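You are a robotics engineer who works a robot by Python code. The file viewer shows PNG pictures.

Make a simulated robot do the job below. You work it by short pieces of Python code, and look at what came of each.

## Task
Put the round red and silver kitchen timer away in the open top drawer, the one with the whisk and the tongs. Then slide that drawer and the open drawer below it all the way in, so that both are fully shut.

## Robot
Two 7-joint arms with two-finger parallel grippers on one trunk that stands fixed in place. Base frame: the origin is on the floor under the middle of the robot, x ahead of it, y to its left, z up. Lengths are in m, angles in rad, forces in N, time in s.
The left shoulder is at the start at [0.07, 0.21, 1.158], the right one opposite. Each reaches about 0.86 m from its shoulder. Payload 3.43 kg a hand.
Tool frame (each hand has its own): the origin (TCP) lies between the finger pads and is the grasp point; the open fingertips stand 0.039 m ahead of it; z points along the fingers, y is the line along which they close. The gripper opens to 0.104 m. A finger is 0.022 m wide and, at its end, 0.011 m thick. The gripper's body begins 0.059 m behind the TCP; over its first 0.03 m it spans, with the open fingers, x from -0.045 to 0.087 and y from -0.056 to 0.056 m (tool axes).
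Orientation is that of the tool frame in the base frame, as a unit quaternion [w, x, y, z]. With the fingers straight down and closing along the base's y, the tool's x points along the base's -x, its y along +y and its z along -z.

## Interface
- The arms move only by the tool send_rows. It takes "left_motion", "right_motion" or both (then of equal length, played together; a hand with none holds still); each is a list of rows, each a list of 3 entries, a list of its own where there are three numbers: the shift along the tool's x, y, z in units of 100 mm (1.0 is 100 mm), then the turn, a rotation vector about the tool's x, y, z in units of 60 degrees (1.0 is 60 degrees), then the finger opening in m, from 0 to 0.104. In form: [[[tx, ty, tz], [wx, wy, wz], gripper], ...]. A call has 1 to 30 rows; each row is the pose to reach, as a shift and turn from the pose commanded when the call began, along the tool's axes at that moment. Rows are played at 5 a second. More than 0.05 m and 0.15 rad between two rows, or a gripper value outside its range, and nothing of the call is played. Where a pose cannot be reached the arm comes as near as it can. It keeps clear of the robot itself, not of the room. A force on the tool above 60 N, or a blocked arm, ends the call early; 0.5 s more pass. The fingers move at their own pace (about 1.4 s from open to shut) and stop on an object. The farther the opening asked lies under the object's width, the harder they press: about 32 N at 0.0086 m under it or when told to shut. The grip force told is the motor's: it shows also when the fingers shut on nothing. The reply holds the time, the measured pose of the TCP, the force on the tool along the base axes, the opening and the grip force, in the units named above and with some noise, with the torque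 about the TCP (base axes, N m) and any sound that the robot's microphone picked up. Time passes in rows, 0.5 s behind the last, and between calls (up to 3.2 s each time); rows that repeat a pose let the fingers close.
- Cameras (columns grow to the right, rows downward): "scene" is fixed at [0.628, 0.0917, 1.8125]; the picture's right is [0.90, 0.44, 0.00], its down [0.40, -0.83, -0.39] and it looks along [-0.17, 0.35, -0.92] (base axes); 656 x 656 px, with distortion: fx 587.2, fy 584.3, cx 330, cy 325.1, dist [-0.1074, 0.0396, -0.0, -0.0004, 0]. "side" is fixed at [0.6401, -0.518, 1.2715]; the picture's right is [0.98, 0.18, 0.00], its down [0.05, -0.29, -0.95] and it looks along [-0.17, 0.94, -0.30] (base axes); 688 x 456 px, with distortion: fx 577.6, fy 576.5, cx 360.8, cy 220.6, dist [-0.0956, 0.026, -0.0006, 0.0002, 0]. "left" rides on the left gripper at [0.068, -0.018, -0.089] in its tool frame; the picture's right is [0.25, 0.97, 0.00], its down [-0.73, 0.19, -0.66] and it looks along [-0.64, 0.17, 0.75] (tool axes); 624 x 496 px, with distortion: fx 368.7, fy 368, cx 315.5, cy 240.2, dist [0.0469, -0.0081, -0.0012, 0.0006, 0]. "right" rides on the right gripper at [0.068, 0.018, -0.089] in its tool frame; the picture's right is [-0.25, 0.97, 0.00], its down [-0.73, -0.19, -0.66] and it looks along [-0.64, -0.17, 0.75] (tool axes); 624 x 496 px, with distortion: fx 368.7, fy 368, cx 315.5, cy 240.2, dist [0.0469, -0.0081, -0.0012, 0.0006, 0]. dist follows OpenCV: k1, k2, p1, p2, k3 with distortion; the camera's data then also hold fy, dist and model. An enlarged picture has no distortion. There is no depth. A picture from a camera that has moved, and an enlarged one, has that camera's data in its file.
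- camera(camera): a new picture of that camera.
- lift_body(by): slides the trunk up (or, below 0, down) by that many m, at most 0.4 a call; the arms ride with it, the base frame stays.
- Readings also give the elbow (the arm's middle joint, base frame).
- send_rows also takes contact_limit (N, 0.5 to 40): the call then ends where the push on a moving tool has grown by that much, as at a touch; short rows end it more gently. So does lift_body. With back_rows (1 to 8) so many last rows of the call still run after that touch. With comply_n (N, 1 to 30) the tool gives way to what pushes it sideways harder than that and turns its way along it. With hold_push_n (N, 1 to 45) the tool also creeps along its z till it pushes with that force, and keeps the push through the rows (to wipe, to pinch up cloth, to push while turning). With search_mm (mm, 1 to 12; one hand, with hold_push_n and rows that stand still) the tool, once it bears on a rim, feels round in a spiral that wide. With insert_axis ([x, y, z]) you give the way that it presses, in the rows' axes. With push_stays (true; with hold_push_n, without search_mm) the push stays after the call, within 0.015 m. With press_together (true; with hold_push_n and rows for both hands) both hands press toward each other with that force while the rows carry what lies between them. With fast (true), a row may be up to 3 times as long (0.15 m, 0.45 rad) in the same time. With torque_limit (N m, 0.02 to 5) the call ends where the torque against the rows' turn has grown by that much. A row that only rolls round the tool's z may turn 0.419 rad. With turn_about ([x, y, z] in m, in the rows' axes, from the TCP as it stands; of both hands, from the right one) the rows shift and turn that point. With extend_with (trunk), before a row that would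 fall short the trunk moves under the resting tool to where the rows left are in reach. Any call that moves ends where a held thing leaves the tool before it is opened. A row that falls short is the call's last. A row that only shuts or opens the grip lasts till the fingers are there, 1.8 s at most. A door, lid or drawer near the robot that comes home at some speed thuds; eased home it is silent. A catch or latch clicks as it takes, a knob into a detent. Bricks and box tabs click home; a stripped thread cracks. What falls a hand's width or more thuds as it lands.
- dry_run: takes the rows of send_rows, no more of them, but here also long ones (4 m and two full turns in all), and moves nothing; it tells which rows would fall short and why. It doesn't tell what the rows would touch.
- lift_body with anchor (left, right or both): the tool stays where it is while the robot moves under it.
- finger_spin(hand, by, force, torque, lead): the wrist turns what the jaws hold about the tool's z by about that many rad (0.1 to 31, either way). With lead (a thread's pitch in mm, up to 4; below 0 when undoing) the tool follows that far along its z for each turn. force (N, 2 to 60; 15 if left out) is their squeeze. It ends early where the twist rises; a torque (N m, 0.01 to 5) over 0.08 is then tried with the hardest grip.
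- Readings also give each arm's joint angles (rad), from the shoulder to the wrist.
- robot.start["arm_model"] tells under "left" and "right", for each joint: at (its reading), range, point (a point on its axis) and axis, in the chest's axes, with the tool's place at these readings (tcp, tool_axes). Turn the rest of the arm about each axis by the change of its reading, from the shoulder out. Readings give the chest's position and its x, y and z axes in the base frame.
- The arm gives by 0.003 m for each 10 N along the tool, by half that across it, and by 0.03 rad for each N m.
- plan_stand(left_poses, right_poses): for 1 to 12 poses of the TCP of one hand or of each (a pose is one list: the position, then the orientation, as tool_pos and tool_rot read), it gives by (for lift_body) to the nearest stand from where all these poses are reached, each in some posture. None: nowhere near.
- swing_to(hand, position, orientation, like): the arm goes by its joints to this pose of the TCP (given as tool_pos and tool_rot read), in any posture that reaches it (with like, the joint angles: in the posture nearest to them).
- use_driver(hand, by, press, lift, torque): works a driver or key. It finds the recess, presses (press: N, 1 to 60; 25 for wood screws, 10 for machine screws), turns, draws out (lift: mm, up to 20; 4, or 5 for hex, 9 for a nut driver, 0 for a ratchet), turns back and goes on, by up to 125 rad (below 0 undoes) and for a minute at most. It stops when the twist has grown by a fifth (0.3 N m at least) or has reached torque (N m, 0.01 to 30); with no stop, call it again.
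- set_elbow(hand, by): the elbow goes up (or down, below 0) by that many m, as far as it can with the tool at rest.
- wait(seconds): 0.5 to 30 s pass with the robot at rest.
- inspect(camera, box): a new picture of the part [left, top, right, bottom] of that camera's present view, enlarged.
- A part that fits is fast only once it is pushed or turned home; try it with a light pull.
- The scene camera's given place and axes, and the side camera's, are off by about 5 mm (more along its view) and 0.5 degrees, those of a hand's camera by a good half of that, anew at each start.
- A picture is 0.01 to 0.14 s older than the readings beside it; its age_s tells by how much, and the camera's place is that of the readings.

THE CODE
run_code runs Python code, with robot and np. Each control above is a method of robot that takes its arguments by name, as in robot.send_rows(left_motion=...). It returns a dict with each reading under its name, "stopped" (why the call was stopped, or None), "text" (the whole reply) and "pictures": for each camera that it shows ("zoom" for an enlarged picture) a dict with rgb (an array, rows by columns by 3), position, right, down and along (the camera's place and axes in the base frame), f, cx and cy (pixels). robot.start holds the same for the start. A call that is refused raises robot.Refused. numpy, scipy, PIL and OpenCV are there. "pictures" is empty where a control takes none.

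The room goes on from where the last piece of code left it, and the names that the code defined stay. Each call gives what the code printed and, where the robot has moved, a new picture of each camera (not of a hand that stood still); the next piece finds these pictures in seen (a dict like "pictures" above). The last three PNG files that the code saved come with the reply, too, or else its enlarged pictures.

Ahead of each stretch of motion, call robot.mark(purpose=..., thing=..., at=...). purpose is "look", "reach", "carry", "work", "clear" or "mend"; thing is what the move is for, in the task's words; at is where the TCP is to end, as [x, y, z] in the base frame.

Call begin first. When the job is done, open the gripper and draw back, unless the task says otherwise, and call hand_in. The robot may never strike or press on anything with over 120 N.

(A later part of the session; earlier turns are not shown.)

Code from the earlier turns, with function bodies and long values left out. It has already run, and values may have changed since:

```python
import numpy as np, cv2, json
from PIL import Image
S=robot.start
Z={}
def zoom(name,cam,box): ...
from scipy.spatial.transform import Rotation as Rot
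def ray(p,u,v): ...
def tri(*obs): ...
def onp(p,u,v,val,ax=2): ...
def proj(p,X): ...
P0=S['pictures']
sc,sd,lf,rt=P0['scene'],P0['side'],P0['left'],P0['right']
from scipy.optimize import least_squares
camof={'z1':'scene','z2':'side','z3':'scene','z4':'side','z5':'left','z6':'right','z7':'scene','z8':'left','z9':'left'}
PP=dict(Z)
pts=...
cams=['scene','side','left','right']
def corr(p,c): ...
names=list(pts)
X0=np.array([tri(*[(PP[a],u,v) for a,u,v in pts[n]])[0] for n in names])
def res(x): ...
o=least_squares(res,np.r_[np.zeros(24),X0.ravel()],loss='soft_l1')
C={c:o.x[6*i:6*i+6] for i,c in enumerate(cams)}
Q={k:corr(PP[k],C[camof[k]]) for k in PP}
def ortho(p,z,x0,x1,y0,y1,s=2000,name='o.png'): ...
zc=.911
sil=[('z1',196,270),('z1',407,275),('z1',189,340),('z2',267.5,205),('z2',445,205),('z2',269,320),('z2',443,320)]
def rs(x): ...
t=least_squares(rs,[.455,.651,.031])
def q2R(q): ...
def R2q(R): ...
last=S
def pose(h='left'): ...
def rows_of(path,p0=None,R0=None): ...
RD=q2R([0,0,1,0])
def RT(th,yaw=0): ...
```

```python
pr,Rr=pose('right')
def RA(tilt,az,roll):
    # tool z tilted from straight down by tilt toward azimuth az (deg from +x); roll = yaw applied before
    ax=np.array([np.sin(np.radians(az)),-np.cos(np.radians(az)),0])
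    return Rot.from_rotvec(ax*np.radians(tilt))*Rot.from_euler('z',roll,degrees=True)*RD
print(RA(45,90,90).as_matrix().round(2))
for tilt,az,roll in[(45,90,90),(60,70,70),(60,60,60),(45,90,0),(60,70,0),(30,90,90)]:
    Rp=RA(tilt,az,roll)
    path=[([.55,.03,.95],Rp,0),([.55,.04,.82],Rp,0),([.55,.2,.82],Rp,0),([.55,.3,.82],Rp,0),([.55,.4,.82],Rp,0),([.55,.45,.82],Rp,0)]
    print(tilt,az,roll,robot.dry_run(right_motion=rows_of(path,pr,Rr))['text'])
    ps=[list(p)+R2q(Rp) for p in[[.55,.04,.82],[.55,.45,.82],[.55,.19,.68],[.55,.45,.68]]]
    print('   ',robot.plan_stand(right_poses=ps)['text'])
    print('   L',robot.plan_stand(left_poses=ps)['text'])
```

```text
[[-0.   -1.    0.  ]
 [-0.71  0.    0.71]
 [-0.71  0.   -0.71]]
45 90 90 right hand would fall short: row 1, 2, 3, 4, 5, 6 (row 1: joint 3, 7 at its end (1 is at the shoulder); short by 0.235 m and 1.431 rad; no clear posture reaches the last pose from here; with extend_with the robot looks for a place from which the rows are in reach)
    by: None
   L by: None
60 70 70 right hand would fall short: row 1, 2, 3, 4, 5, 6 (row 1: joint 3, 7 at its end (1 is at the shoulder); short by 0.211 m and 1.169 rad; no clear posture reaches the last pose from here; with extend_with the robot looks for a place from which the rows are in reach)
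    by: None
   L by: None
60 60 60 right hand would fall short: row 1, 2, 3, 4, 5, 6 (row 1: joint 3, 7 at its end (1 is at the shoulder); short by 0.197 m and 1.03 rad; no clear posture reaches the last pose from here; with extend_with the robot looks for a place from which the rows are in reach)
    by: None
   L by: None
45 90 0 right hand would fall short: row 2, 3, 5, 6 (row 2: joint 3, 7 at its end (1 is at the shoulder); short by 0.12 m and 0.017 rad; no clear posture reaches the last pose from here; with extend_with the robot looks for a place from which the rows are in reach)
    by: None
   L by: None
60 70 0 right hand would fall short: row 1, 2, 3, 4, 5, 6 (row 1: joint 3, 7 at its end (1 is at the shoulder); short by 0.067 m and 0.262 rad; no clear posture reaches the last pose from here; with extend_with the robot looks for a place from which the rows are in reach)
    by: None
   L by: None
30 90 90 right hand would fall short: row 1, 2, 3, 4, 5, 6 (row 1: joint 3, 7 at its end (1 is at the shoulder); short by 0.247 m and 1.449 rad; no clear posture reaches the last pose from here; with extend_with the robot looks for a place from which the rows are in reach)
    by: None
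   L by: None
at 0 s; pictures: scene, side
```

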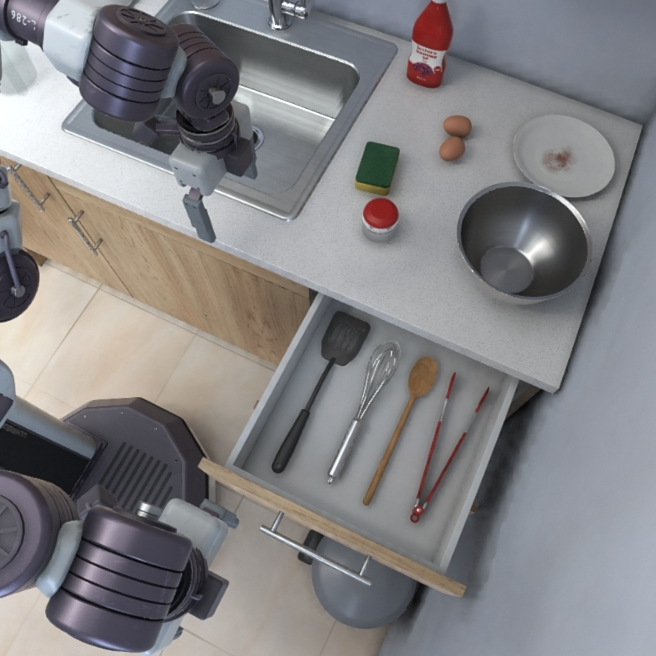

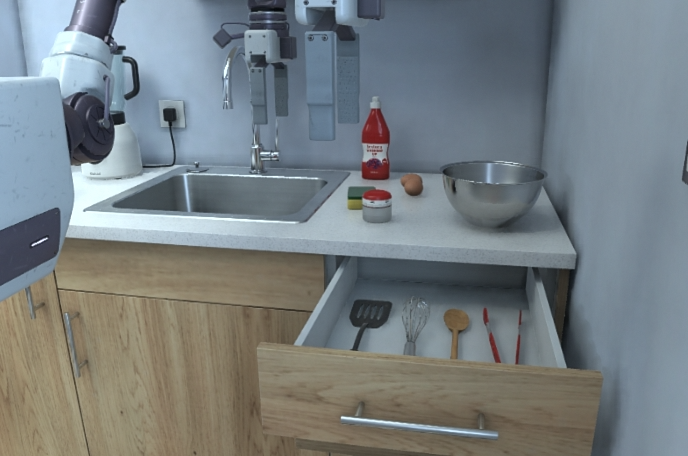

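```python
AM=S['arm_model']
def fk(h,q,chest=None,axes=None):
    m=AM[h];chest=np.array(last['chest position']) if chest is None else np.array(chest)
    A=np.array(last['chest axes']).T if axes is None else axes
    R=np.eye(3);t=np.zeros(3);P=[];AX=[]
    for i in range(7):
        p=np.array(m['point'][i]);a=np.array(m['axis'][i]);a=a/np.linalg.norm(a)
        P.append(R@p+t);AX.append(R@a)
        Ri=cv2.Rodrigues(a*(q[i]-m['at'][i]))[0]
        t=R@(p-Ri@p)+t;R=R@Ri
    tcp=R@np.array(m['tcp'])+t;Rt=R@np.array(m['tool_axes']).T
    return A@tcp+chest,A@Rt,np.array(P)@A.T+chest,np.array(AX)@A.T
for h in('left','right'):
    f=fk(h,S[h+'_joint angles']);print(h,f[0].round(4),S[h+'_tool_pos']);print(f[2].round(3))
def ik(h,p,R,q0,chest=None,it=60,mar=.03):
    q=np.array(q0,float);rg=np.array(AM[h]['range']);lo=rg[:,0]+mar;hi=rg[:,1]-mar;Rm=R.as_matrix()
    for k in range(it):
        t,Rt,P,AX=fk(h,q,chest)
        e=np.r_[np.array(p)-t,.3*cv2.Rodrigues(Rm@Rt.T)[0].ravel()]
        if np.linalg.norm(e)<2e-4:break
        J=np.vstack([np.cross(AX,t-P).T,.3*AX.T]);free=np.ones(7,bool)
        for _ in range(4):
            Jf=J*free;dq=Jf.T@np.linalg.solve(Jf@Jf.T+1e-4*np.eye(6),e)
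            b=((q<=lo+1e-6)&(dq<0))|((q>=hi-1e-6)&(dq>0))
            if not b.any():break
            free&=~b
        dq*=min(1,.3/(np.abs(dq).max()+1e-9));q=np.clip(q+dq,lo,hi)
    return q,np.linalg.norm(e)
from scipy.spatial.transform import Slerp
def track(h,path,q0,chest=None,step=.03):
    q=np.array(q0);t,Rt,_,_=fk(h,q,chest);p0=t;R0=Rot.from_matrix(Rt);out=[]
    for p,R,*_ in path:
        p=np.array(p);n=int(max(np.linalg.norm(p-p0)/step,(R0.inv()*R).magnitude()/.12))+1;sl=Slerp([0,1],Rot.concatenate([R0,R]));em=0
        for s in np.arange(1,n+1)/n:
            q,e=ik(h,p0+(p-p0)*s,sl(s),q,chest,it=15);em=max(em,e)
        out.append((q.copy(),em));p0,R0=p,R
    return out
import time;t0=time.time()
c0=np.array(S['chest position'])
for dz in(0,-.15,-.3):
  for tilt in(50,65,80):
    for az in(45,60,75):
      for roll in(0,-30,-90):
        Rp=RA(tilt,az,roll);z=Rp.apply([0,0,1])*.04
        tips=[[.53,.05,.95],[.53,.06,.804],[.53,.48,.804],[.53,.21,.78],[.53,.21,.66],[.53,.48,.66]]
        o_=track('right',[(np.array(t)-z,Rp) for t in tips],S['right_joint angles'],c0+[0,0,dz])
        es=[round(e,3) for q,e in o_]
        if max(es[:3])<.02:print(dz,tilt,az,roll,np.array(es),o_[2][0].round(2))
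print(time.time()-t0)
```

```text
left [0.2983 0.448  1.1854] [0.3024, 0.4507, 1.1837]
[[0.07  0.14  1.159]
 [0.07  0.21  1.159]
 [0.055 0.27  1.245]
 [0.049 0.413 1.451]
 [0.272 0.393 1.431]
 [0.298 0.448 1.385]
 [0.298 0.448 1.33 ]]
right [0.5086 0.0301 1.2314] [0.5128, 0.0316, 1.229]
[[ 0.07  -0.138  1.159]
 [ 0.07  -0.209  1.159]
 [ 0.118 -0.184  1.25 ]
 [ 0.251 -0.111  1.45 ]
 [ 0.434  0.02   1.445]
 [ 0.508  0.029  1.431]
 [ 0.508  0.03   1.376]]
-0.3 80 75 -30 [0.    0.    0.015 0.    0.    0.026] [ 1.67 -0.37 -1.76  1.04 -0.05 -0.06 -2.67]
8.16551423072815
at 0 s; pictures: none, as the robot has not moved
```

```python
t0=time.time()
pick=[([.456,.647,1.05],RD),([.456,.647,.96],RD),([.456,.64,1.02],RD),([.5145,.34,.98],RD),([.5145,.34,.815],RD),([.5145,.34,.94],RD)]
o_=track('left',pick,S['left_joint angles'])
for q,e in o_:print(q.round(2),round(e,4),fk('left',q)[2][3].round(3))
qL=o_[-1][0]
for x in(.45,.52,.6):
  for tilt,az in[(0,90),(15,90),(25,90),(20,0),(30,30),(20,-90)]:
    Rp=RA(tilt,az,0);z=Rp.apply([0,0,1])*.04
    tips=[[x,.2,.9],[x,.12,.9],[x,.07,.9],[x,.07,.79],[x,.48,.79]]
    o2=track('left',[(np.array(t)-z,Rp) for t in tips],qL)
    print('L',x,tilt,az,np.array([e for q,e in o2]).round(3))
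for dz in(0,-.1,-.2):
 for x in(.42,.46):
  for tilt in(50,65,80):
    for az in(65,80):
      for roll in(-20,-90):
        Rp=RA(tilt,az,roll);z=Rp.apply([0,0,1])*.04
        tips=[[x,.05,.95],[x,.1,.82],[x,.52,.82],[x,.25,.78],[x,.25,.70],[x,.52,.70]]
        o_=track('right',[(np.array(t)-z,Rp) for t in tips],S['right_joint angles'],c0+[0,0,dz])
        es=[round(e,3) for q,e in o_]
        if max(es[:3])<.02:print(dz,x,tilt,az,roll,np.array(es),o_[2][0].round(2))
print(time.time()-t0)
```

```text
[-0.75  2.4  -0.18  0.94 -0.87  1.08  1.65] 0.0001 [0.269 0.454 1.326]
[-0.87  2.28 -0.03  1.03 -0.8   0.87  1.73] 0.0 [0.266 0.48  1.285]
[-0.76  2.36 -0.11  1.02 -0.88  0.97  1.69] 0.0 [0.263 0.464 1.318]
[-0.8   2.53  0.47  1.71 -0.91  0.53  2.5 ] 0.0 [0.303 0.402 1.348]
[-1.12  2.54  0.38  1.69 -0.6   0.26  2.57] 0.013 [0.351 0.403 1.263]
[-0.87  2.54  0.44  1.72 -0.82  0.46  2.54] 0.0 [0.317 0.402 1.33 ]
L 0.45 0 90 [0.    0.054 0.091 0.123 0.103]
L 0.45 15 90 [0.053 0.11  0.147 0.175 0.155]
L 0.45 25 90 [0.093 0.149 0.186 0.213 0.193]
L 0.45 20 0 [0.036 0.073 0.099 0.119 0.099]
L 0.45 30 30 [0.086 0.125 0.155 0.176 0.156]
L 0.45 20 -90 [0.    0.01  0.028 0.069 0.05 ]
L 0.52 0 90 [0.023 0.072 0.104 0.14  0.123]
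L 0.52 15 90 [0.074 0.125 0.159 0.189 0.17 ]
L 0.52 25 90 [0.11  0.163 0.198 0.23  0.206]
L 0.52 20 0 [0.006 0.052 0.088 0.126 0.106]
L 0.52 30 30 [0.056 0.109 0.144 0.176 0.156]
L 0.52 20 -90 [0.    0.01  0.041 0.091 0.074]
L 0.6 0 90 [0.066 0.107 0.137 0.171 0.154]
L 0.6 15 90 [0.11  0.155 0.186 0.222 0.203]
L 0.6 25 90 [0.142 0.19  0.225 0.252 0.235]
L 0.6 20 0 [0.02  0.071 0.105 0.146 0.127]
L 0.6 30 30 [0.064 0.118 0.153 0.189 0.17 ]
L 0.6 20 -90 [0.022 0.055 0.081 0.127 0.112]
8.404995441436768
at 0 s; pictures: none, as the robot has not moved
```

```python
rng=np.random.default_rng(0)
def sols(h,p,R,chest=None,n=120):
    rg=np.array(AM[h]['range']);out=[]
    for i in range(n):
        q,e=ik(h,p,R,rng.uniform(rg[:,0],rg[:,1]),chest,it=70)
        if e<5e-4 and all(np.abs(q-o).max()>.25 for o in out):out.append(q)
    return sorted(out,key=lambda q:q[0])
def swing_eval(h,qa,qb):
    T=[fk(h,qa+(qb-qa)*s) for s in np.linspace(0,1,21)]
    P=np.array([t[0] for t in T]);d=P[-1]-P[0];d/=np.linalg.norm(d)
    dev=np.linalg.norm(np.cross(P-P[0],d),axis=1).max()
    tl=max(np.degrees(np.arccos(-t[1][2,2].clip(-1,1))) for t in T)
    return 'dev %.3f len %.2f minz %.3f tilt %.0f'%(dev,np.linalg.norm(np.diff(P,axis=0),axis=1).sum(),P[:,2].min(),tl)
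qs=np.array(S['left_joint angles'])
for nm,p,R in[('pre',[.456,.647,1.06],RD),('place',[.5145,.34,.815],RD),('push0',[.58,.05,.83],RT(25)),('push1',[.58,.45,.83],RT(25))]:
    print(nm)
    for q in sols('left',p,R):print('  ',q.round(2),fk('left',q)[2][3].round(2),swing_eval('left',qs,q) if nm=='pre' else '')
```

```text
pre
   [-0.99  2.34 -0.83  0.47  1.44  1.21 -2.76] [0.27 0.48 1.27] dev 0.103 len 0.40 minz 1.060 tilt 25
   [-0.95  2.4   0.04  0.6  -1.36  1.11  1.19] [0.3  0.45 1.29] dev 0.050 len 0.31 minz 1.060 tilt 5
   [-0.84  2.51 -0.92  0.92  0.91  1.11  2.97] [0.28 0.44 1.33] dev 0.057 len 0.32 minz 1.060 tilt 14
   [-0.78  2.4  -0.13  0.87 -1.    1.1   1.54] [0.27 0.45 1.32] dev 0.041 len 0.30 minz 1.060 tilt 6
   [-0.7   2.52 -0.63  1.09  0.05  1.15  2.33] [0.27 0.43 1.35] dev 0.042 len 0.30 minz 1.060 tilt 9
   [-0.7   2.45 -0.36  1.03 -0.56  1.13  1.89] [0.26 0.44 1.34] dev 0.038 len 0.30 minz 1.060 tilt 7
   [ 2.19  0.75  2.2   0.59  1.37  1.12 -2.87] [0.28 0.47 1.28] dev 0.614 len 2.35 minz 0.931 tilt 126
   [2.31 0.63 2.22 0.92 0.9  1.11 2.97] [0.28 0.44 1.33] dev 0.578 len 2.24 minz 0.940 tilt 122
   [2.38 0.61 2.33 1.03 0.54 1.13 2.68] [0.28 0.43 1.35] dev 0.565 len 2.20 minz 0.935 tilt 120
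   [2.42 0.61 2.43 1.08 0.27 1.14 2.49] [0.27 0.43 1.35] dev 0.560 len 2.17 minz 0.930 tilt 119
   [ 2.44  0.63  2.54  1.09 -0.01  1.15  2.29] [0.27 0.43 1.35] dev 0.556 len 2.15 minz 0.926 tilt 120
place
   [ 1.48 -0.28  1.68  1.5   1.43 -0.08 -2.79] [0.42 0.14 1.12] 
   [ 1.52  0.84 -1.76  1.52 -1.35 -0.02  2.25] [0.33 0.46 1.14] 
   [ 1.74 -0.2   2.17  1.59  1.01  0.16 -2.96] [0.42 0.17 1.2 ] 
   [ 1.83  0.74 -2.35  1.6  -0.96  0.18  2.41] [0.34 0.43 1.21] 
push0
push1
   [ 0.66  0.44 -0.14  1.33 -0.   -1.93 -0.15] [0.29 0.36 0.92] 
   [ 0.68  0.38  0.05  1.3  -0.44 -1.94  0.14] [0.3  0.34 0.92] 
   [ 0.68  0.47 -0.25  1.32  0.26 -1.93 -0.32] [0.29 0.37 0.93] 
   [ 0.73  0.33  0.21  1.22 -0.86 -1.98  0.43] [0.31 0.33 0.93] 
   [ 0.77  0.53 -0.56  1.22  0.86 -1.98 -0.73] [0.31 0.38 0.95] 
   [ 1.3  -0.16  1.29  1.07  1.31 -0.05 -2.39] [0.41 0.18 1.07] 
   [ 1.6   0.61 -2.02  1.03 -1.39 -0.16  2.02] [0.38 0.39 1.15] 
   [ 1.69 -0.13  2.19  1.29  0.57  0.4  -2.92] [0.42 0.19 1.18] 
   [ 1.74  0.53 -2.44  1.13 -1.17  0.1   2.19] [0.39 0.37 1.19]
at 0 s; pictures: none, as the robot has not moved
```

```python
from scipy.optimize import minimize
rg=np.array(AM['right']['range'])
for mar in(.0,.03,.06):
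  for x in(.39,.44,.505,.55):
    best=None
    for k in range(6):
        def tip(v):
            t,R,P,_=fk('right',v[:7],c0+[0,0,v[7]]);return t+R[:,2]*.039
        q0=np.r_[np.clip([1.67,-.37,-1.76,1.04,0,0,-2.67]+rng.normal(0,.2,7),rg[:,0]+mar,rg[:,1]-mar),-.2]
        r=minimize(lambda v:-tip(v)[1],q0,bounds=[(a+mar,b-mar) for a,b in rg]+[(-.6,.28)],constraints={'type':'eq','fun':lambda v:tip(v)[[0,2]]-[x,.80]},method='SLSQP')
        if r.success and(best is None or r.fun<best.fun):best=r
    print(mar,x,round(-best.fun,4),best.x.round(2),fk('right',best.x[:7])[1][:,2].round(2))
zoom('a1','scene',[260,260,370,380])
zoom('a2','scene',[480,340,590,450])
zoom('a3','left',[300,0,420,110])
```

```text
0.0 0.39 0.4966 [ 1.57 -0.4  -1.57  1.26 -0.   -0.1  -2.76 -0.36] [0.01 1.   0.  ]
0.0 0.44 0.4938 [ 1.57 -0.4  -1.57  1.17  0.   -0.1  -2.65 -0.36] [0.1  0.99 0.  ]
0.0 0.505 0.4831 [ 1.57 -0.4  -1.57  1.05 -0.   -0.1  -3.   -0.36] [ 0.22  0.97 -0.  ]
0.0 0.55 0.4707 [ 1.57 -0.4  -1.57  0.96 -0.   -0.1  -2.47 -0.36] [ 0.31  0.95 -0.  ]
0.03 0.39 0.4871 [ 1.58 -0.37 -1.57  1.3  -0.   -0.1  -2.52 -0.36] [0. 1. 0.]
0.03 0.44 0.4848 [ 1.57 -0.37 -1.57  1.21 -0.   -0.1  -2.88 -0.36] [ 0.09  1.   -0.  ]
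0.03 0.505 0.4746 [ 1.57 -0.37 -1.57  1.09 -0.   -0.1  -2.65 -0.36] [0.21 0.98 0.  ]
0.03 0.55 0.4627 [ 1.57 -0.37 -1.57  1.    0.   -0.1  -2.7  -0.36] [0.3  0.95 0.  ]
0.06 0.39 0.4774 [ 1.74 -0.34 -1.57  1.33  0.   -0.1  -2.68 -0.41] [0. 1. 0.]
0.06 0.44 0.4755 [ 1.57 -0.34 -1.57  1.25 -0.   -0.1  -2.58 -0.36] [0.09 1.   0.  ]
0.06 0.505 0.4659 [ 1.57 -0.34 -1.57  1.12  0.   -0.1  -2.29 -0.36] [0.2  0.98 0.  ]
0.06 0.55 0.4545 [ 1.57 -0.34 -1.57  1.04  0.   -0.1  -2.46 -0.36] [0.29 0.96 0.  ]
a1 {'position': array([0.628 , 0.0917, 1.8125]), 'right': array([0.8989, 0.4382, 0.    ]), 'down': array([ 0.4028, -0.8263, -0.3936]), 'along': array([-0.1725,  0.3538, -0.9193]), 'f': 3187.7, 'cx': 409.6, 'cy': 355.8, 'age_s': 0.091, 'rgb': (656, 656, 3)}
a2 {'position': array([0.628 , 0.0917, 1.8125]), 'right': array([0.8989, 0.4382, 0.    ]), 'down': array([ 0.4028, -0.8263, -0.3936]), 'along': array([-0.1725,  0.3538, -0.9193]), 'f': 3329.4, 'cx': -856.8, 'cy': -79.9, 'age_s': 0.091, 'rgb': (656, 656, 3)}
a3 {'position': array([0.2337, 0.4337, 1.2714]), 'right': array([-2.528e-01,  9.675e-01, -5.000e-04]), 'down': array([0.73  , 0.1911, 0.6561]), 'along': array([ 0.635 ,  0.1655, -0.7546]), 'f': 1713.6, 'cx': 107.6, 'cy': 1096.4, 'age_s': 0.029, 'rgb': (497, 624, 3)}
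at 0 s; pictures: a1.png, a2.png, a3.png
```

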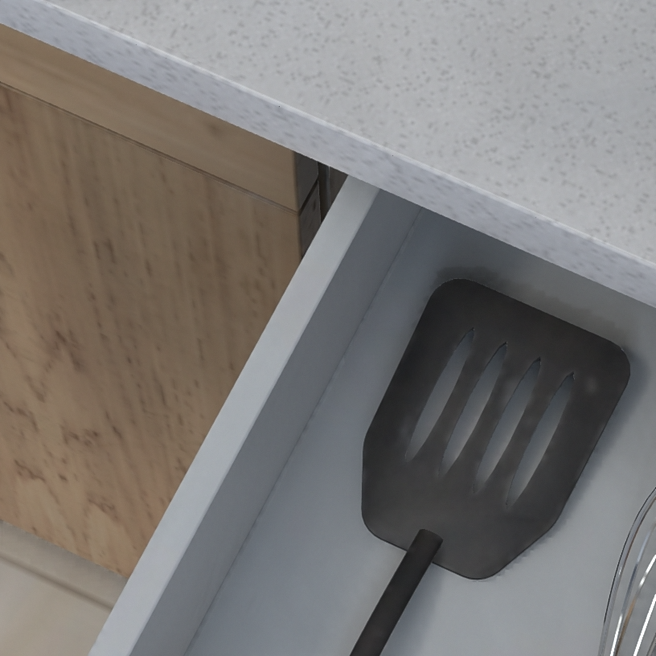

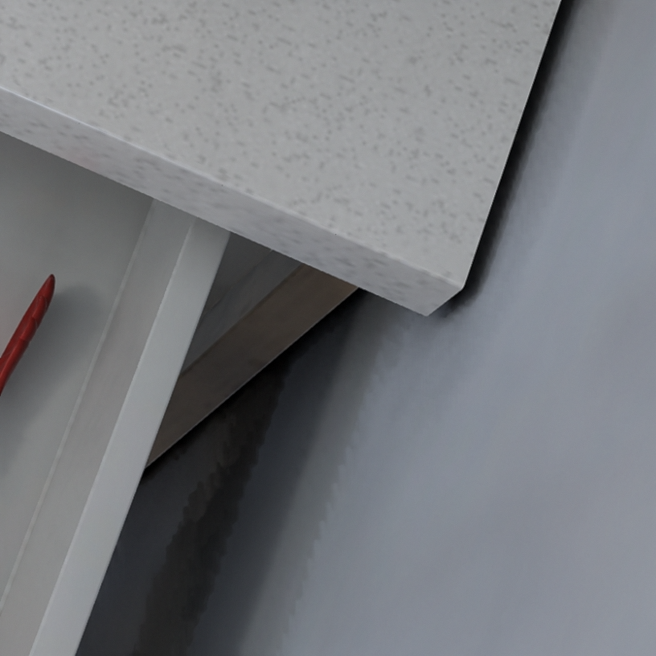

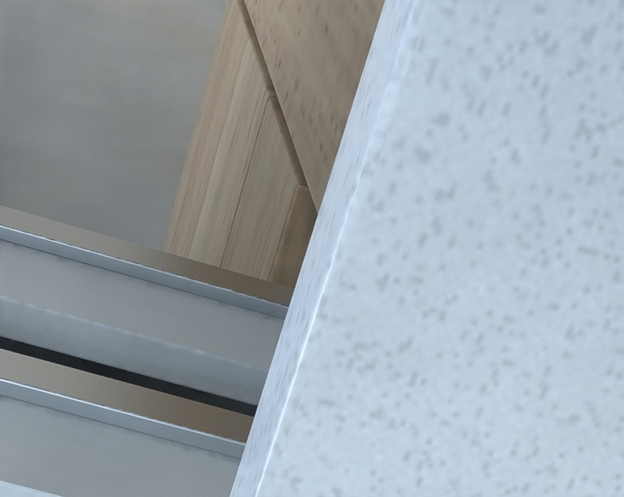

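```python
for k,c in(('a1','scene'),('a2','scene'),('a3','left')):Q[k]=corr(Z[k],C[c])
print(onp(Q['a1'],299,212,.7335),onp(Q['a1'],299,212,.369,0),onp(Q['a3'],303,185,.59),onp(Q['a3'],303,185,.3705,0),onp(Q['a2'],426,316,.5,1),onp(Q['a2'],464,287,.911))
def dr(path,dz=0):
    return robot.dry_run(left_motion=rows_of([(np.array(p)-[0,0,dz],R,.05) for p,R in path]))['text']
def tipp(t,R,l=.045):return (np.array(t)-R.apply([0,0,1])*l,R)
for dz in(-.12,-.17,-.22):
  for x in(.42,.47,.52):
    for th in(-10,-20):
        path=[([.5145,.34,.815],RD),([.5145,.34,.92],RD),tipp([x,.2,.90],RT(th)),tipp([x,.105,.90],RT(th)),tipp([x,.105,.85],RT(th)),tipp([x,.38,.85],RT(0))]
        o2=track('left',path,qL,c0+[0,0,dz])
        print(dz,x,th,np.array([e for q,e in o2]).round(3),dr(path,dz)[:130])
```

```text
[0.3635 0.5419 0.7335] [0.369  0.5326 0.756 ] [0.371  0.5405 0.59  ] [0.3705 0.5401 0.5924] [0.844  0.5    0.8827] [0.8446 0.5005 0.911 ]
-0.12 0.42 -10 [0.    0.    0.    0.032 0.037 0.026] left hand would fall short: row 4, 5, 6 (row 4: joint 5, 7 at its end (1 is at the shoulder); short by 0.067 m and 0.0 rad; anothe
-0.12 0.42 -20 [0.    0.    0.    0.026 0.027 0.016] left hand would fall short: row 4, 5, 6 (row 4: joint 1, 7 at its end (1 is at the shoulder); short by 0.048 m and 0.0 rad; anothe
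-0.12 0.47 -10 [0.    0.    0.    0.021 0.02  0.002] left hand would fall short: row 4, 5 (row 4: joint 2, 5 at its end (1 is at the shoulder); short by 0.022 m and 0.0 rad; another p
-0.12 0.47 -20 [0.    0.    0.    0.    0.001 0.   ] every row is in reach
-0.12 0.52 -10 [0.    0.    0.    0.042 0.038 0.023] left hand would fall short: row 4, 5, 6 (row 4: joint 2, 5 at its end (1 is at the shoulder); short by 0.06 m and 0.0 rad; another
-0.12 0.52 -20 [0.    0.    0.    0.006 0.005 0.   ] every row is in reach
-0.17 0.42 -10 [0.    0.    0.    0.027 0.032 0.021] left hand would fall short: row 4, 5, 6 (row 4: joint 5, 7 at its end (1 is at the shoulder); short by 0.05 m and 0.0 rad; another
-0.17 0.42 -20 [0.    0.    0.    0.02  0.026 0.014] left hand would fall short: row 4, 5, 6 (row 4: joint 5, 7 at its end (1 is at the shoulder); short by 0.038 m and 0.0 rad; anothe
-0.17 0.47 -10 [0.    0.    0.    0.027 0.024 0.006] left hand would fall short: row 4, 5 (row 4: joint 2, 5 at its end (1 is at the shoulder); short by 0.036 m and 0.0 rad; another p
-0.17 0.47 -20 [0. 0. 0. 0. 0. 0.] every row is in reach
-0.17 0.52 -10 [0.    0.    0.007 0.048 0.044 0.027] left hand would fall short: row 4, 5, 6 (row 4: joint 2, 5 at its end (1 is at the shoulder); short by 0.093 m and 0.0 rad; anothe
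-0.17 0.52 -20 [0.    0.    0.    0.015 0.017 0.   ] left hand would fall short: row 4 (row 4: joint 2, 5 at its end (1 is at the shoulder); short by 0.013 m and 0.0 rad; another post
-0.22 0.42 -10 [0.    0.01  0.004 0.024 0.027 0.012] left hand would fall short: row 4, 5, 6 (row 4: joint 2, 5, 7 at its end (1 is at the shoulder); short by 0.02 m and 0.0 rad; anot
-0.22 0.42 -20 [0.    0.01  0.    0.012 0.02  0.009] left hand would fall short: row 4, 5 (row 4: joint 5, 7 at its end (1 is at the shoulder); short by 0.019 m and 0.0 rad; another p
-0.22 0.47 -10 [0.    0.01  0.007 0.038 0.032 0.014] left hand would fall short: row 4, 5 (row 4: joint 2, 5 at its end (1 is at the shoulder); short by 0.067 m and 0.0 rad; another p
-0.22 0.47 -20 [0.    0.01  0.003 0.002 0.    0.   ] every row is in reach
-0.22 0.52 -10 [0.    0.01  0.024 0.06  0.054 0.036] left hand would fall short: row 3, 4, 5, 6 (row 3: joint 2, 5 at its end (1 is at the shoulder); short by 0.124 m and 0.157 rad; a
-0.22 0.52 -20 [0.    0.01  0.008 0.027 0.02  0.007] left hand would fall short: row 4, 5 (row 4: joint 2, 5 at its end (1 is at the shoulder); short by 0.047 m and 0.0 rad; another p
at 0 s; pictures: scene, side
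```

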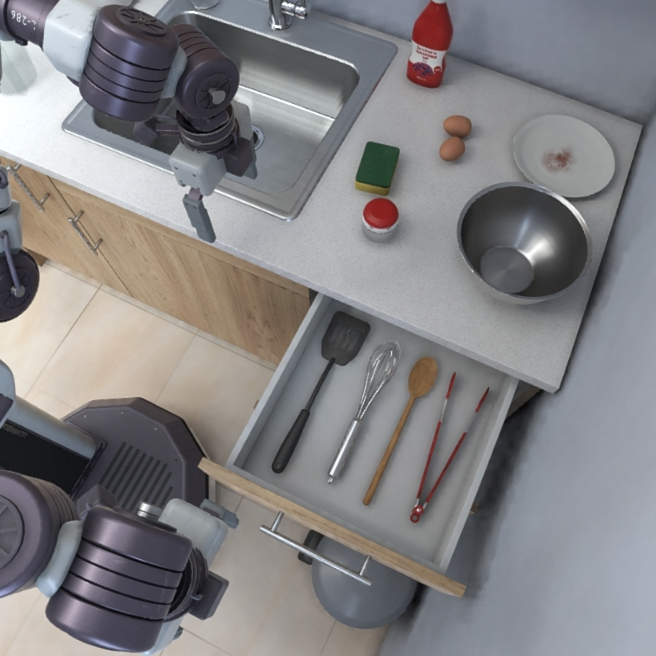

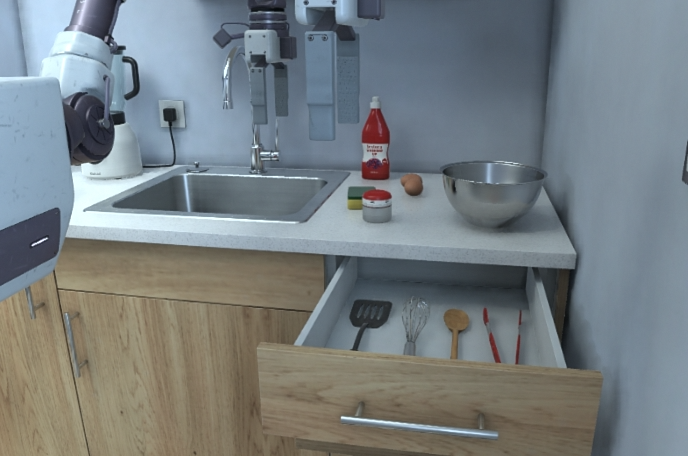

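```python
def RT2(th,ph=0,yaw=0):return Rot.from_euler('x',th,degrees=True)*Rot.from_euler('y',-ph,degrees=True)*Rot.from_euler('z',yaw,degrees=True)*RD
# smallest tip y by tilt, at handle height
for dz in(-.12,-.17,-.22,-.27):
  for ph in(0,15):
    row=[]
    for th in(0,15,30,40):
        R=RT2(th,ph);ys=np.arange(.51,.12,-.02)
        o2=track('left',[tipp([.53,y,.795],R) for y in ys],qL,c0+[0,0,dz])
        ok=[y for y,(q,e) in zip(ys[1:],o2[1:]) if e<.001]
        row.append((round(float(min(ok)),2),round(float(max(ok)),2)) if ok else None)
    print(dz,ph,row)
```

```text
-0.12 0 [(0.25, 0.49), (0.35, 0.49), (0.47, 0.49), None]
-0.12 15 [(0.21, 0.49), (0.29, 0.49), (0.39, 0.49), (0.45, 0.49)]
-0.17 0 [(0.25, 0.49), (0.37, 0.49), (0.49, 0.49), None]
-0.17 15 [(0.19, 0.49), (0.29, 0.49), (0.39, 0.49), (0.47, 0.49)]
-0.22 0 [(0.29, 0.49), (0.43, 0.49), None, None]
-0.22 15 [(0.19, 0.49), (0.31, 0.49), (0.41, 0.49), (0.47, 0.49)]
-0.27 0 [(0.39, 0.45), None, None, None]
-0.27 15 [(0.21, 0.49), (0.33, 0.49), (0.43, 0.49), (0.49, 0.49)]
at 0 s; pictures: none, as the robot has not moved
```

```python
for dz in(-.12,-.15):
 for ph in(12,20):
  for x in(.5,.53,.55):
    for th in(-20,-26):
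        path=[([.5145,.34,.815],RD),([.5145,.34,.89],RD),tipp([x,.2,.90],RT2(th,ph)),tipp([x,.10,.90],RT2(th,ph)),tipp([x,.10,.85],RT2(th,ph)),tipp([x,.385,.85],RT2(10,ph)),tipp([.55,.33,.845],RT2(12,ph)),tipp([.55,.33,.787],RT2(14,ph)),tipp([.55,.45,.787],RT2(34,ph)),tipp([.55,.505,.787],RT2(35,ph)),tipp([.55,.22,.787],RT2(0,ph))]
        o2=track('left',path,qL,c0+[0,0,dz])
        print(dz,ph,x,th,np.array([e for q,e in o2]).round(3),dr(path,dz)[:130])
```

```text
-0.12 12 0.5 -20 [0.    0.    0.    0.014 0.016 0.005 0.    0.    0.    0.    0.   ] left hand would fall short: row 4, 5 (row 4: joint 1, 7 at its end (1 is at the shoulder); short by 0.017 m and 0.0 rad; another p
-0.12 12 0.5 -26 [0.    0.    0.    0.011 0.011 0.    0.    0.    0.    0.    0.   ] left hand would fall short: row 4, 5 (row 4: joint 1, 7 at its end (1 is at the shoulder); short by 0.012 m and 0.0 rad; another p
-0.12 12 0.53 -20 [0. 0. 0. 0. 0. 0. 0. 0. 0. 0. 0.] every row is in reach
-0.12 12 0.53 -26 [0. 0. 0. 0. 0. 0. 0. 0. 0. 0. 0.] every row is in reach
-0.12 12 0.55 -20 [0. 0. 0. 0. 0. 0. 0. 0. 0. 0. 0.] every row is in reach
-0.12 12 0.55 -26 [0. 0. 0. 0. 0. 0. 0. 0. 0. 0. 0.] every row is in reach
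-0.12 20 0.5 -20 [0.    0.    0.    0.033 0.033 0.022 0.    0.    0.    0.    0.   ] left hand would fall short: row 4, 5, 6 (row 4: joint 1, 7 at its end (1 is at the shoulder); short by 0.063 m and 0.0 rad; anothe
-0.12 20 0.5 -26 [0.    0.    0.    0.029 0.027 0.014 0.    0.    0.    0.    0.   ] left hand would fall short: row 4, 5, 6 (row 4: joint 1, 7 at its end (1 is at the shoulder); short by 0.052 m and 0.0 rad; anothe
-0.12 20 0.53 -20 [0.    0.    0.    0.017 0.018 0.007 0.    0.    0.    0.    0.   ] left hand would fall short: row 4, 5 (row 4: joint 1, 7 at its end (1 is at the shoulder); short by 0.025 m and 0.0 rad; another p
-0.12 20 0.53 -26 [0.    0.    0.    0.015 0.013 0.001 0.    0.    0.    0.    0.   ] left hand would fall short: row 4, 5 (row 4: joint 1, 7 at its end (1 is at the shoulder); short by 0.018 m and 0.0 rad; another p
-0.12 20 0.55 -20 [0.    0.    0.    0.006 0.008 0.    0.    0.    0.    0.    0.   ] every row is in reach
-0.12 20 0.55 -26 [0.    0.    0.    0.005 0.004 0.    0.    0.    0.    0.    0.   ] every row is in reach
-0.15 12 0.5 -20 [0.    0.    0.    0.01  0.015 0.004 0.    0.    0.    0.    0.   ] left hand would fall short: row 4, 5 (row 4: joint 1, 7 at its end (1 is at the shoulder); short by 0.009 m and 0.0 rad; another p
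-0.15 12 0.5 -26 [0.    0.    0.    0.01  0.011 0.    0.    0.    0.    0.    0.   ] left hand would fall short: row 4, 5 (row 4: joint 1, 7 at its end (1 is at the shoulder); short by 0.008 m and 0.0 rad; another p
-0.15 12 0.53 -20 [0. 0. 0. 0. 0. 0. 0. 0. 0. 0. 0.] every row is in reach
-0.15 12 0.53 -26 [0. 0. 0. 0. 0. 0. 0. 0. 0. 0. 0.] every row is in reach
-0.15 12 0.55 -20 [0. 0. 0. 0. 0. 0. 0. 0. 0. 0. 0.] every row is in reach
-0.15 12 0.55 -26 [0. 0. 0. 0. 0. 0. 0. 0. 0. 0. 0.] every row is in reach
-0.15 20 0.5 -20 [0.    0.    0.    0.032 0.033 0.023 0.    0.    0.    0.    0.   ] left hand would fall short: row 4, 5, 6 (row 4: joint 1, 7 at its end (1 is at the shoulder); short by 0.058 m and 0.0 rad; anothe
-0.15 20 0.5 -26 [0.    0.    0.    0.03  0.03  0.017 0.    0.    0.    0.    0.   ] left hand would fall short: row 4, 5, 6 (row 4: joint 1, 7 at its end (1 is at the shoulder); short by 0.053 m and 0.0 rad; anothe
-0.15 20 0.53 -20 [0.    0.    0.    0.015 0.018 0.007 0.    0.    0.    0.    0.   ] left hand would fall short: row 4, 5 (row 4: joint 1, 7 at its end (1 is at the shoulder); short by 0.022 m and 0.0 rad; another p
-0.15 20 0.53 -26 [0.    0.    0.    0.014 0.015 0.003 0.    0.    0.    0.    0.   ] left hand would fall short: row 4, 5 (row 4: joint 1, 7 at its end (1 is at the shoulder); short by 0.018 m and 0.0 rad; another p
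-0.15 20 0.55 -20 [0.    0.    0.    0.003 0.008 0.    0.    0.    0.    0.    0.   ] every row is in reach
-0.15 20 0.55 -26 [0.    0.    0.    0.004 0.005 0.    0.    0.    0.    0.    0.   ] every row is in reach
at 0 s; pictures: scene, side
```

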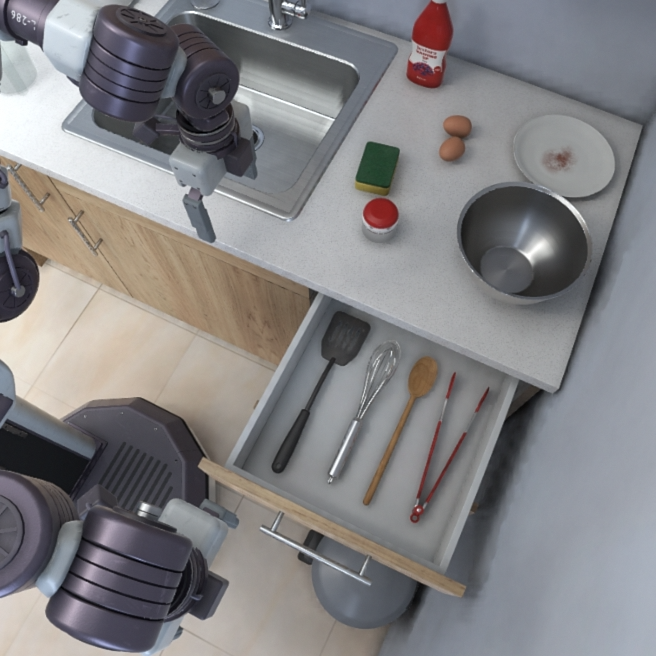

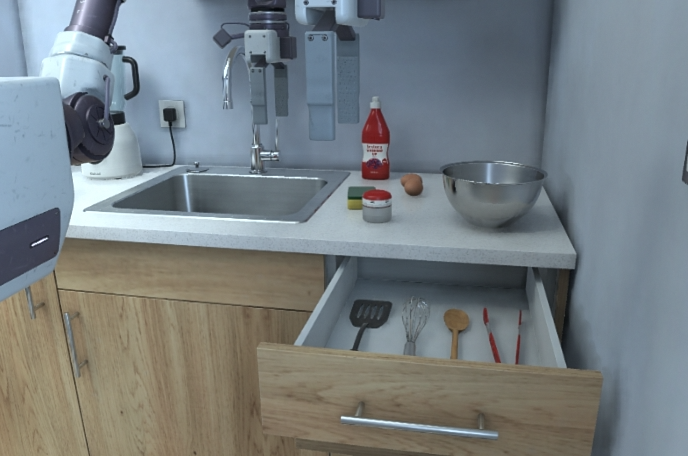

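```python
from scipy.special import comb
def ease(n,ramp=.3):
    t=(np.arange(2000)+.5)/2000;v=np.minimum(1,np.minimum(t,1-t)/ramp);v=v*v*(3-2*v);s=np.r_[0,np.cumsum(v)]/v.sum()
    return np.interp(np.arange(1,n+1)/n,np.linspace(0,1,2001),s)
def bez(cp,s):
    cp=np.array(cp,float);n=len(cp)-1;u=np.linspace(0,1,400)[:,None]
    B=sum(comb(n,k)*u**k*(1-u)**(n-k)*cp[k] for k in range(n+1))
    L=np.r_[0,np.cumsum(np.linalg.norm(np.diff(B,axis=0),axis=1))];L/=L[-1]
    return np.stack([np.interp(s,L,B[:,i]) for i in range(3)],1)
def go(path,**kw):
    global last
    r=robot.send_rows(left_motion=rows_of(path),**kw);last=r;print(r['text']);return r
p0,R0=pose();T=np.array([.4563,.647,1.04]);s=ease(13)
sl=Slerp([0,1],Rot.concatenate([R0,RD]))
path=[(p,sl(k),.104+(.084-.104)*k) for p,k in zip(bez([p0,T+[0,0,.07],T],s),s)]
print(robot.dry_run(left_motion=rows_of(path))['text'])
robot.mark(purpose='reach',thing='kitchen timer',at=[.456,.647,.962])
go(path);
```

```text
every row is in reach
clock: 3.7
left_tool_pos: [0.4543, 0.645, 1.0424]
left_tool_rot: [0.0, 0.0, 1.0, -0.001]
left_contact_force: [-0.9, 0.6, -0.1]
left_torque: [0.02, 0.0, -0.02]
left_grip_width: 0.0843
left_grip_force: 0.2
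left_joint angles: [-0.724, 2.372, -0.126, 0.983, -0.949, 1.012, 1.609]
left_elbow: [0.2628, 0.4592, 1.3263]
right_tool_pos: [0.5125, 0.0319, 1.2289]
right_tool_rot: [0.0, 0.001, 1.0, 0.0]
right_contact_force: [0.2, 0.7, 0.6]
right_torque: [-0.03, -0.02, 0.02]
right_grip_width: 0.1042
right_grip_force: 0.0
right_joint angles: [2.663, -0.229, -2.553, 1.21, -0.496, 1.386, -3.009]
right_elbow: [0.2499, -0.1121, 1.4514]
left joints allow a turn about the tool's z of: [6.283, -1.745]
trunk travel left (down, up): [-0.653, 0.287]
chest position: [0.0044, 0.0019, 1.158]
chest axes: [[1.0, 0.0, -0.0035], [0.0, 1.0, -0.0026], [0.0035, 0.0026, 1.0]]
at 4 s; pictures: scene, left, side
```

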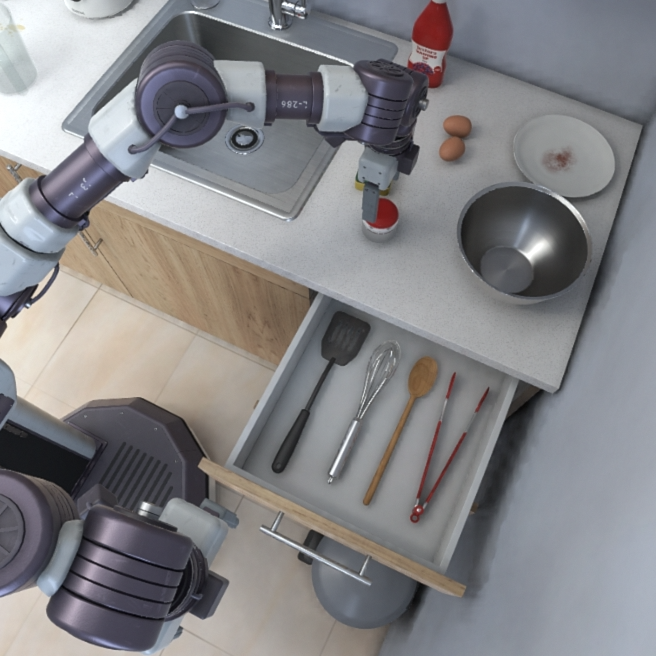

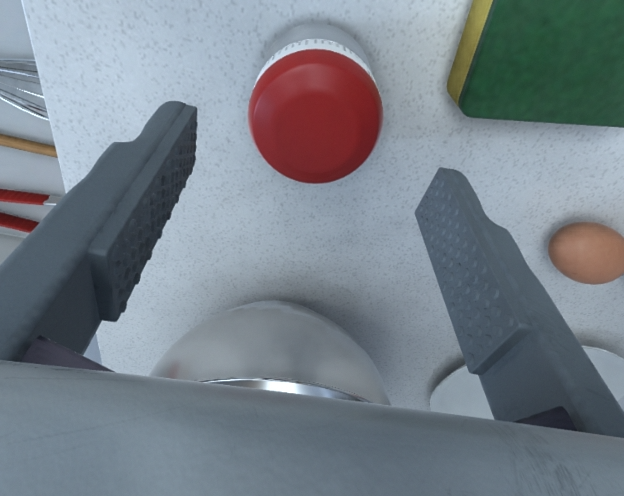

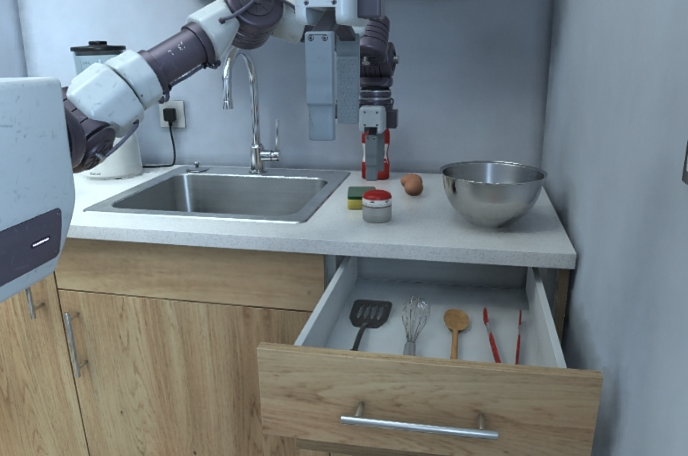

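```python
def zq(name,cam,box):
    r=robot.inspect(camera=cam,box=box);p=r['pictures']['zoom'];Z[name]=p
    Q[name]=corr(p,C[cam]) if cam in('scene','side') else p
    Image.fromarray(p['rgb']).save(name+'.png');return Q[name]
def circ(c,r,z):a=np.linspace(0,2*np.pi,60);return np.c_[c[0]+r*np.cos(a),c[1]+r*np.sin(a),np.full(60,z)]
def overlay(p,curves,name,sc=2):
    im=cv2.resize(p['rgb'],None,fx=sc,fy=sc,interpolation=cv2.INTER_CUBIC)
    for cu in curves:cv2.polylines(im,[np.round((proj(p,cu)+.5)*sc-.5).astype(np.int32)],False,(0,255,0),1)
    Image.fromarray(im).save(name)
L1=seen['left']
zq('b1','side',[320,120,440,230]);zq('b2','scene',[330,140,440,250])
overlay(L1,[circ([.4563,.647],.031,z) for z in(.913,.946,.958)],'ov.png')
```

```text
at 4 s; pictures: b1.png, b2.png, ov.png
```

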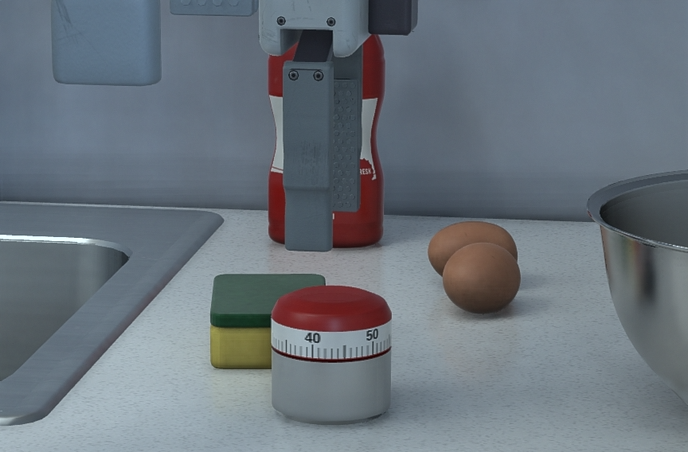

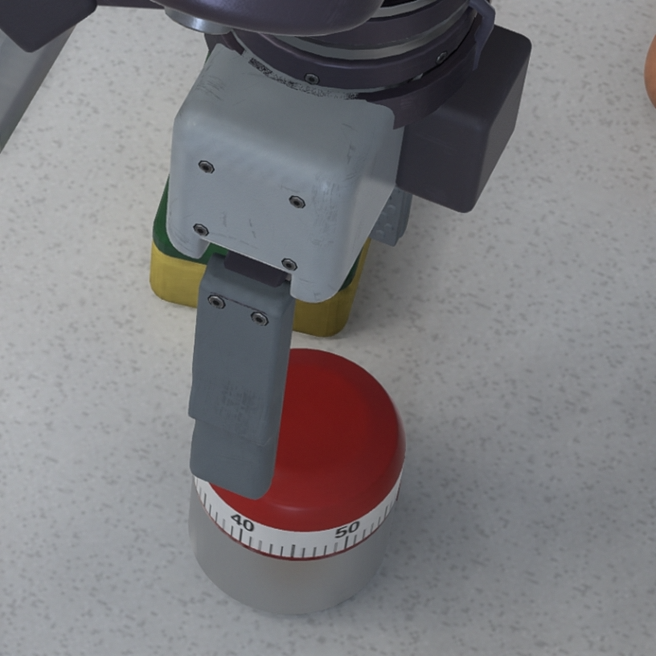

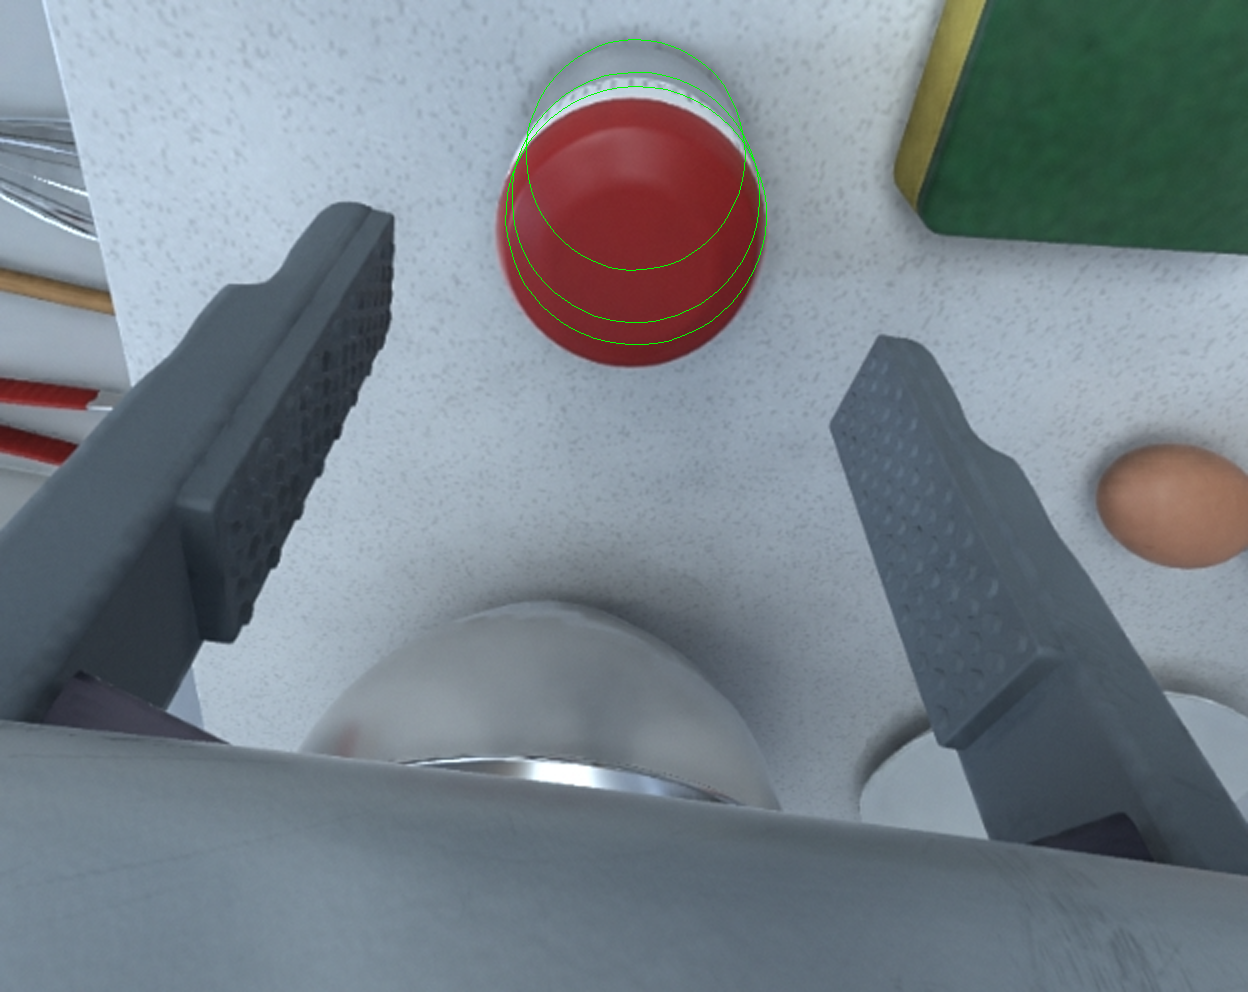

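```python
r=robot.camera(camera='left');print(r['text'])
print('near tip',tri((Q['b1'],309,251),(Q['b2'],230,491)))
print('screw',tri((Q['b1'],293.5,75),(Q['b2'],217,301)),tri((Q['b1'],318,75.5),(Q['b2'],260,318)))
print('body screws',tri((Q['b1'],281,20),(Q['b2'],201,231)),tri((Q['b1'],330.5,22),(Q['b2'],289,264)))
print('timer top',tri((Q['b1'],332,294),(Q['b2'],300,418)))
print(L1['position'],L1['along'])
pc=np.array(L1['position'])
for uv,y in(((196.5,106.5),-.042),((441,168),.042),((415.5,213),.042),((196,159),-.042)):print(onp(L1,*uv,pc[1]+.018+y,1)-(pc+[.068,.018,-.089]))
pc=np.array(lf['position'])
for uv,y in(((168,95),-.052),((461,168),.052),((435.5,212),.052),((170,152),-.052)):print(onp(lf,*uv,pc[1]+.018+y,1)-(pc+[.068,.018,-.089]))
```

```text
taken
near tip (array([0.4534, 0.595 , 1.0066]), [0.0007, 0.0007])
screw (array([0.4457, 0.5921, 1.0931]), [0.0003, 0.0003]) (array([0.4577, 0.5921, 1.0932]), [0.0004, 0.0004])
body screws (array([0.4398, 0.5915, 1.1192]), [0.0004, 0.0004]) (array([0.4635, 0.5924, 1.1187]), [0.0004, 0.0004])
timer top (array([0.4553, 0.6487, 0.9718]), [0.0005, 0.0005])
[0.3868 0.6279 1.1315] [ 0.6372  0.167  -0.7525]
[-0.016  -0.042  -0.0236]
[-0.0141  0.042  -0.0268]
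[ 0.0066  0.042  -0.0271]
[ 0.0041 -0.042  -0.0265]
[-0.0152 -0.052  -0.0291]
[-0.0135  0.052  -0.0329]
[ 0.0071  0.052  -0.0324]
[ 0.0059 -0.052  -0.0309]
at 4 s; pictures: none, as the robot has not moved
```

```python
p0,R0=pose();T=np.array([.4572,.6465,.955]);s=ease(7,.4)
path=[(p0+(T-p0)*k,RD,.084) for k in s]
go(path)
p0,R0=pose();print(p0)
if np.linalg.norm(p0-T)<.004 and not last['stopped']:
    last=robot.send_rows(left_motion=[[[0,0,0],[0,0,0],.053]]);print(last['text'])
zq('b1','side',[320,140,440,240]);zq('b2','scene',[330,150,440,260]);
```

```text
clock: 5.5
left_tool_pos: [0.457, 0.6477, 0.9551]
left_tool_rot: [0.0, 0.0, 1.0, -0.001]
left_contact_force: [-0.2, 0.1, 0.3]
left_torque: [0.01, 0.01, 0.01]
left_grip_width: 0.0843
left_grip_force: 0.0
left_joint angles: [-0.857, 2.262, 0.012, 1.04, -0.86, 0.831, 1.695]
left_elbow: [0.2574, 0.4837, 1.2832]
right_tool_pos: [0.5126, 0.0318, 1.229]
right_tool_rot: [0.0, 0.001, 1.0, 0.001]
right_contact_force: [0.3, 0.0, 0.6]
right_torque: [0.01, 0.02, -0.05]
right_grip_width: 0.1042
right_grip_force: 0.1
right_joint angles: [2.663, -0.229, -2.553, 1.21, -0.496, 1.386, -3.009]
right_elbow: [0.2499, -0.1121, 1.4514]
left joints allow a turn about the tool's z of: [6.109, -1.745]
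trunk travel left (down, up): [-0.653, 0.287]
chest position: [0.0044, 0.0019, 1.158]
chest axes: [[1.0, 0.0, -0.0036], [0.0, 1.0, -0.0027], [0.0036, 0.0027, 1.0]]
[0.457  0.6477 0.9551]
clock: 6.5
left_tool_pos: [0.4567, 0.6462, 0.9562]
left_tool_rot: [-0.002, 0.0, 1.0, 0.003]
left_contact_force: [0.1, -0.2, -0.3]
left_mean force: [-0.34, -0.04, -0.07]
left_torque: [-0.04, 0.0, -0.01]
left_grip_width: 0.0623
left_grip_force: 27.4
left_joint angles: [-0.857, 2.267, 0.01, 1.044, -0.866, 0.826, 1.698]
left_elbow: [0.2633, 0.4835, 1.2843]
right_tool_pos: [0.5128, 0.032, 1.2288]
right_tool_rot: [0.0, 0.001, 1.0, 0.0]
right_contact_force: [-0.6, -0.7, 0.4]
right_mean force: [-0.04, 0.23, 0.29]
right_torque: [-0.01, 0.0, 0.03]
right_grip_width: 0.1042
right_grip_force: 0.1
right_joint angles: [2.663, -0.229, -2.553, 1.21, -0.496, 1.386, -3.009]
right_elbow: [0.2499, -0.1121, 1.4514]
left joints allow a turn about the tool's z of: [6.109, -1.745]
trunk travel left (down, up): [-0.653, 0.287]
chest position: [0.0046, 0.0019, 1.158]
chest axes: [[1.0, 0.0, -0.0037], [0.0, 1.0, -0.0027], [0.0037, 0.0027, 1.0]]
at 7 s; pictures: scene, left, side, b1.png, b2.png
```

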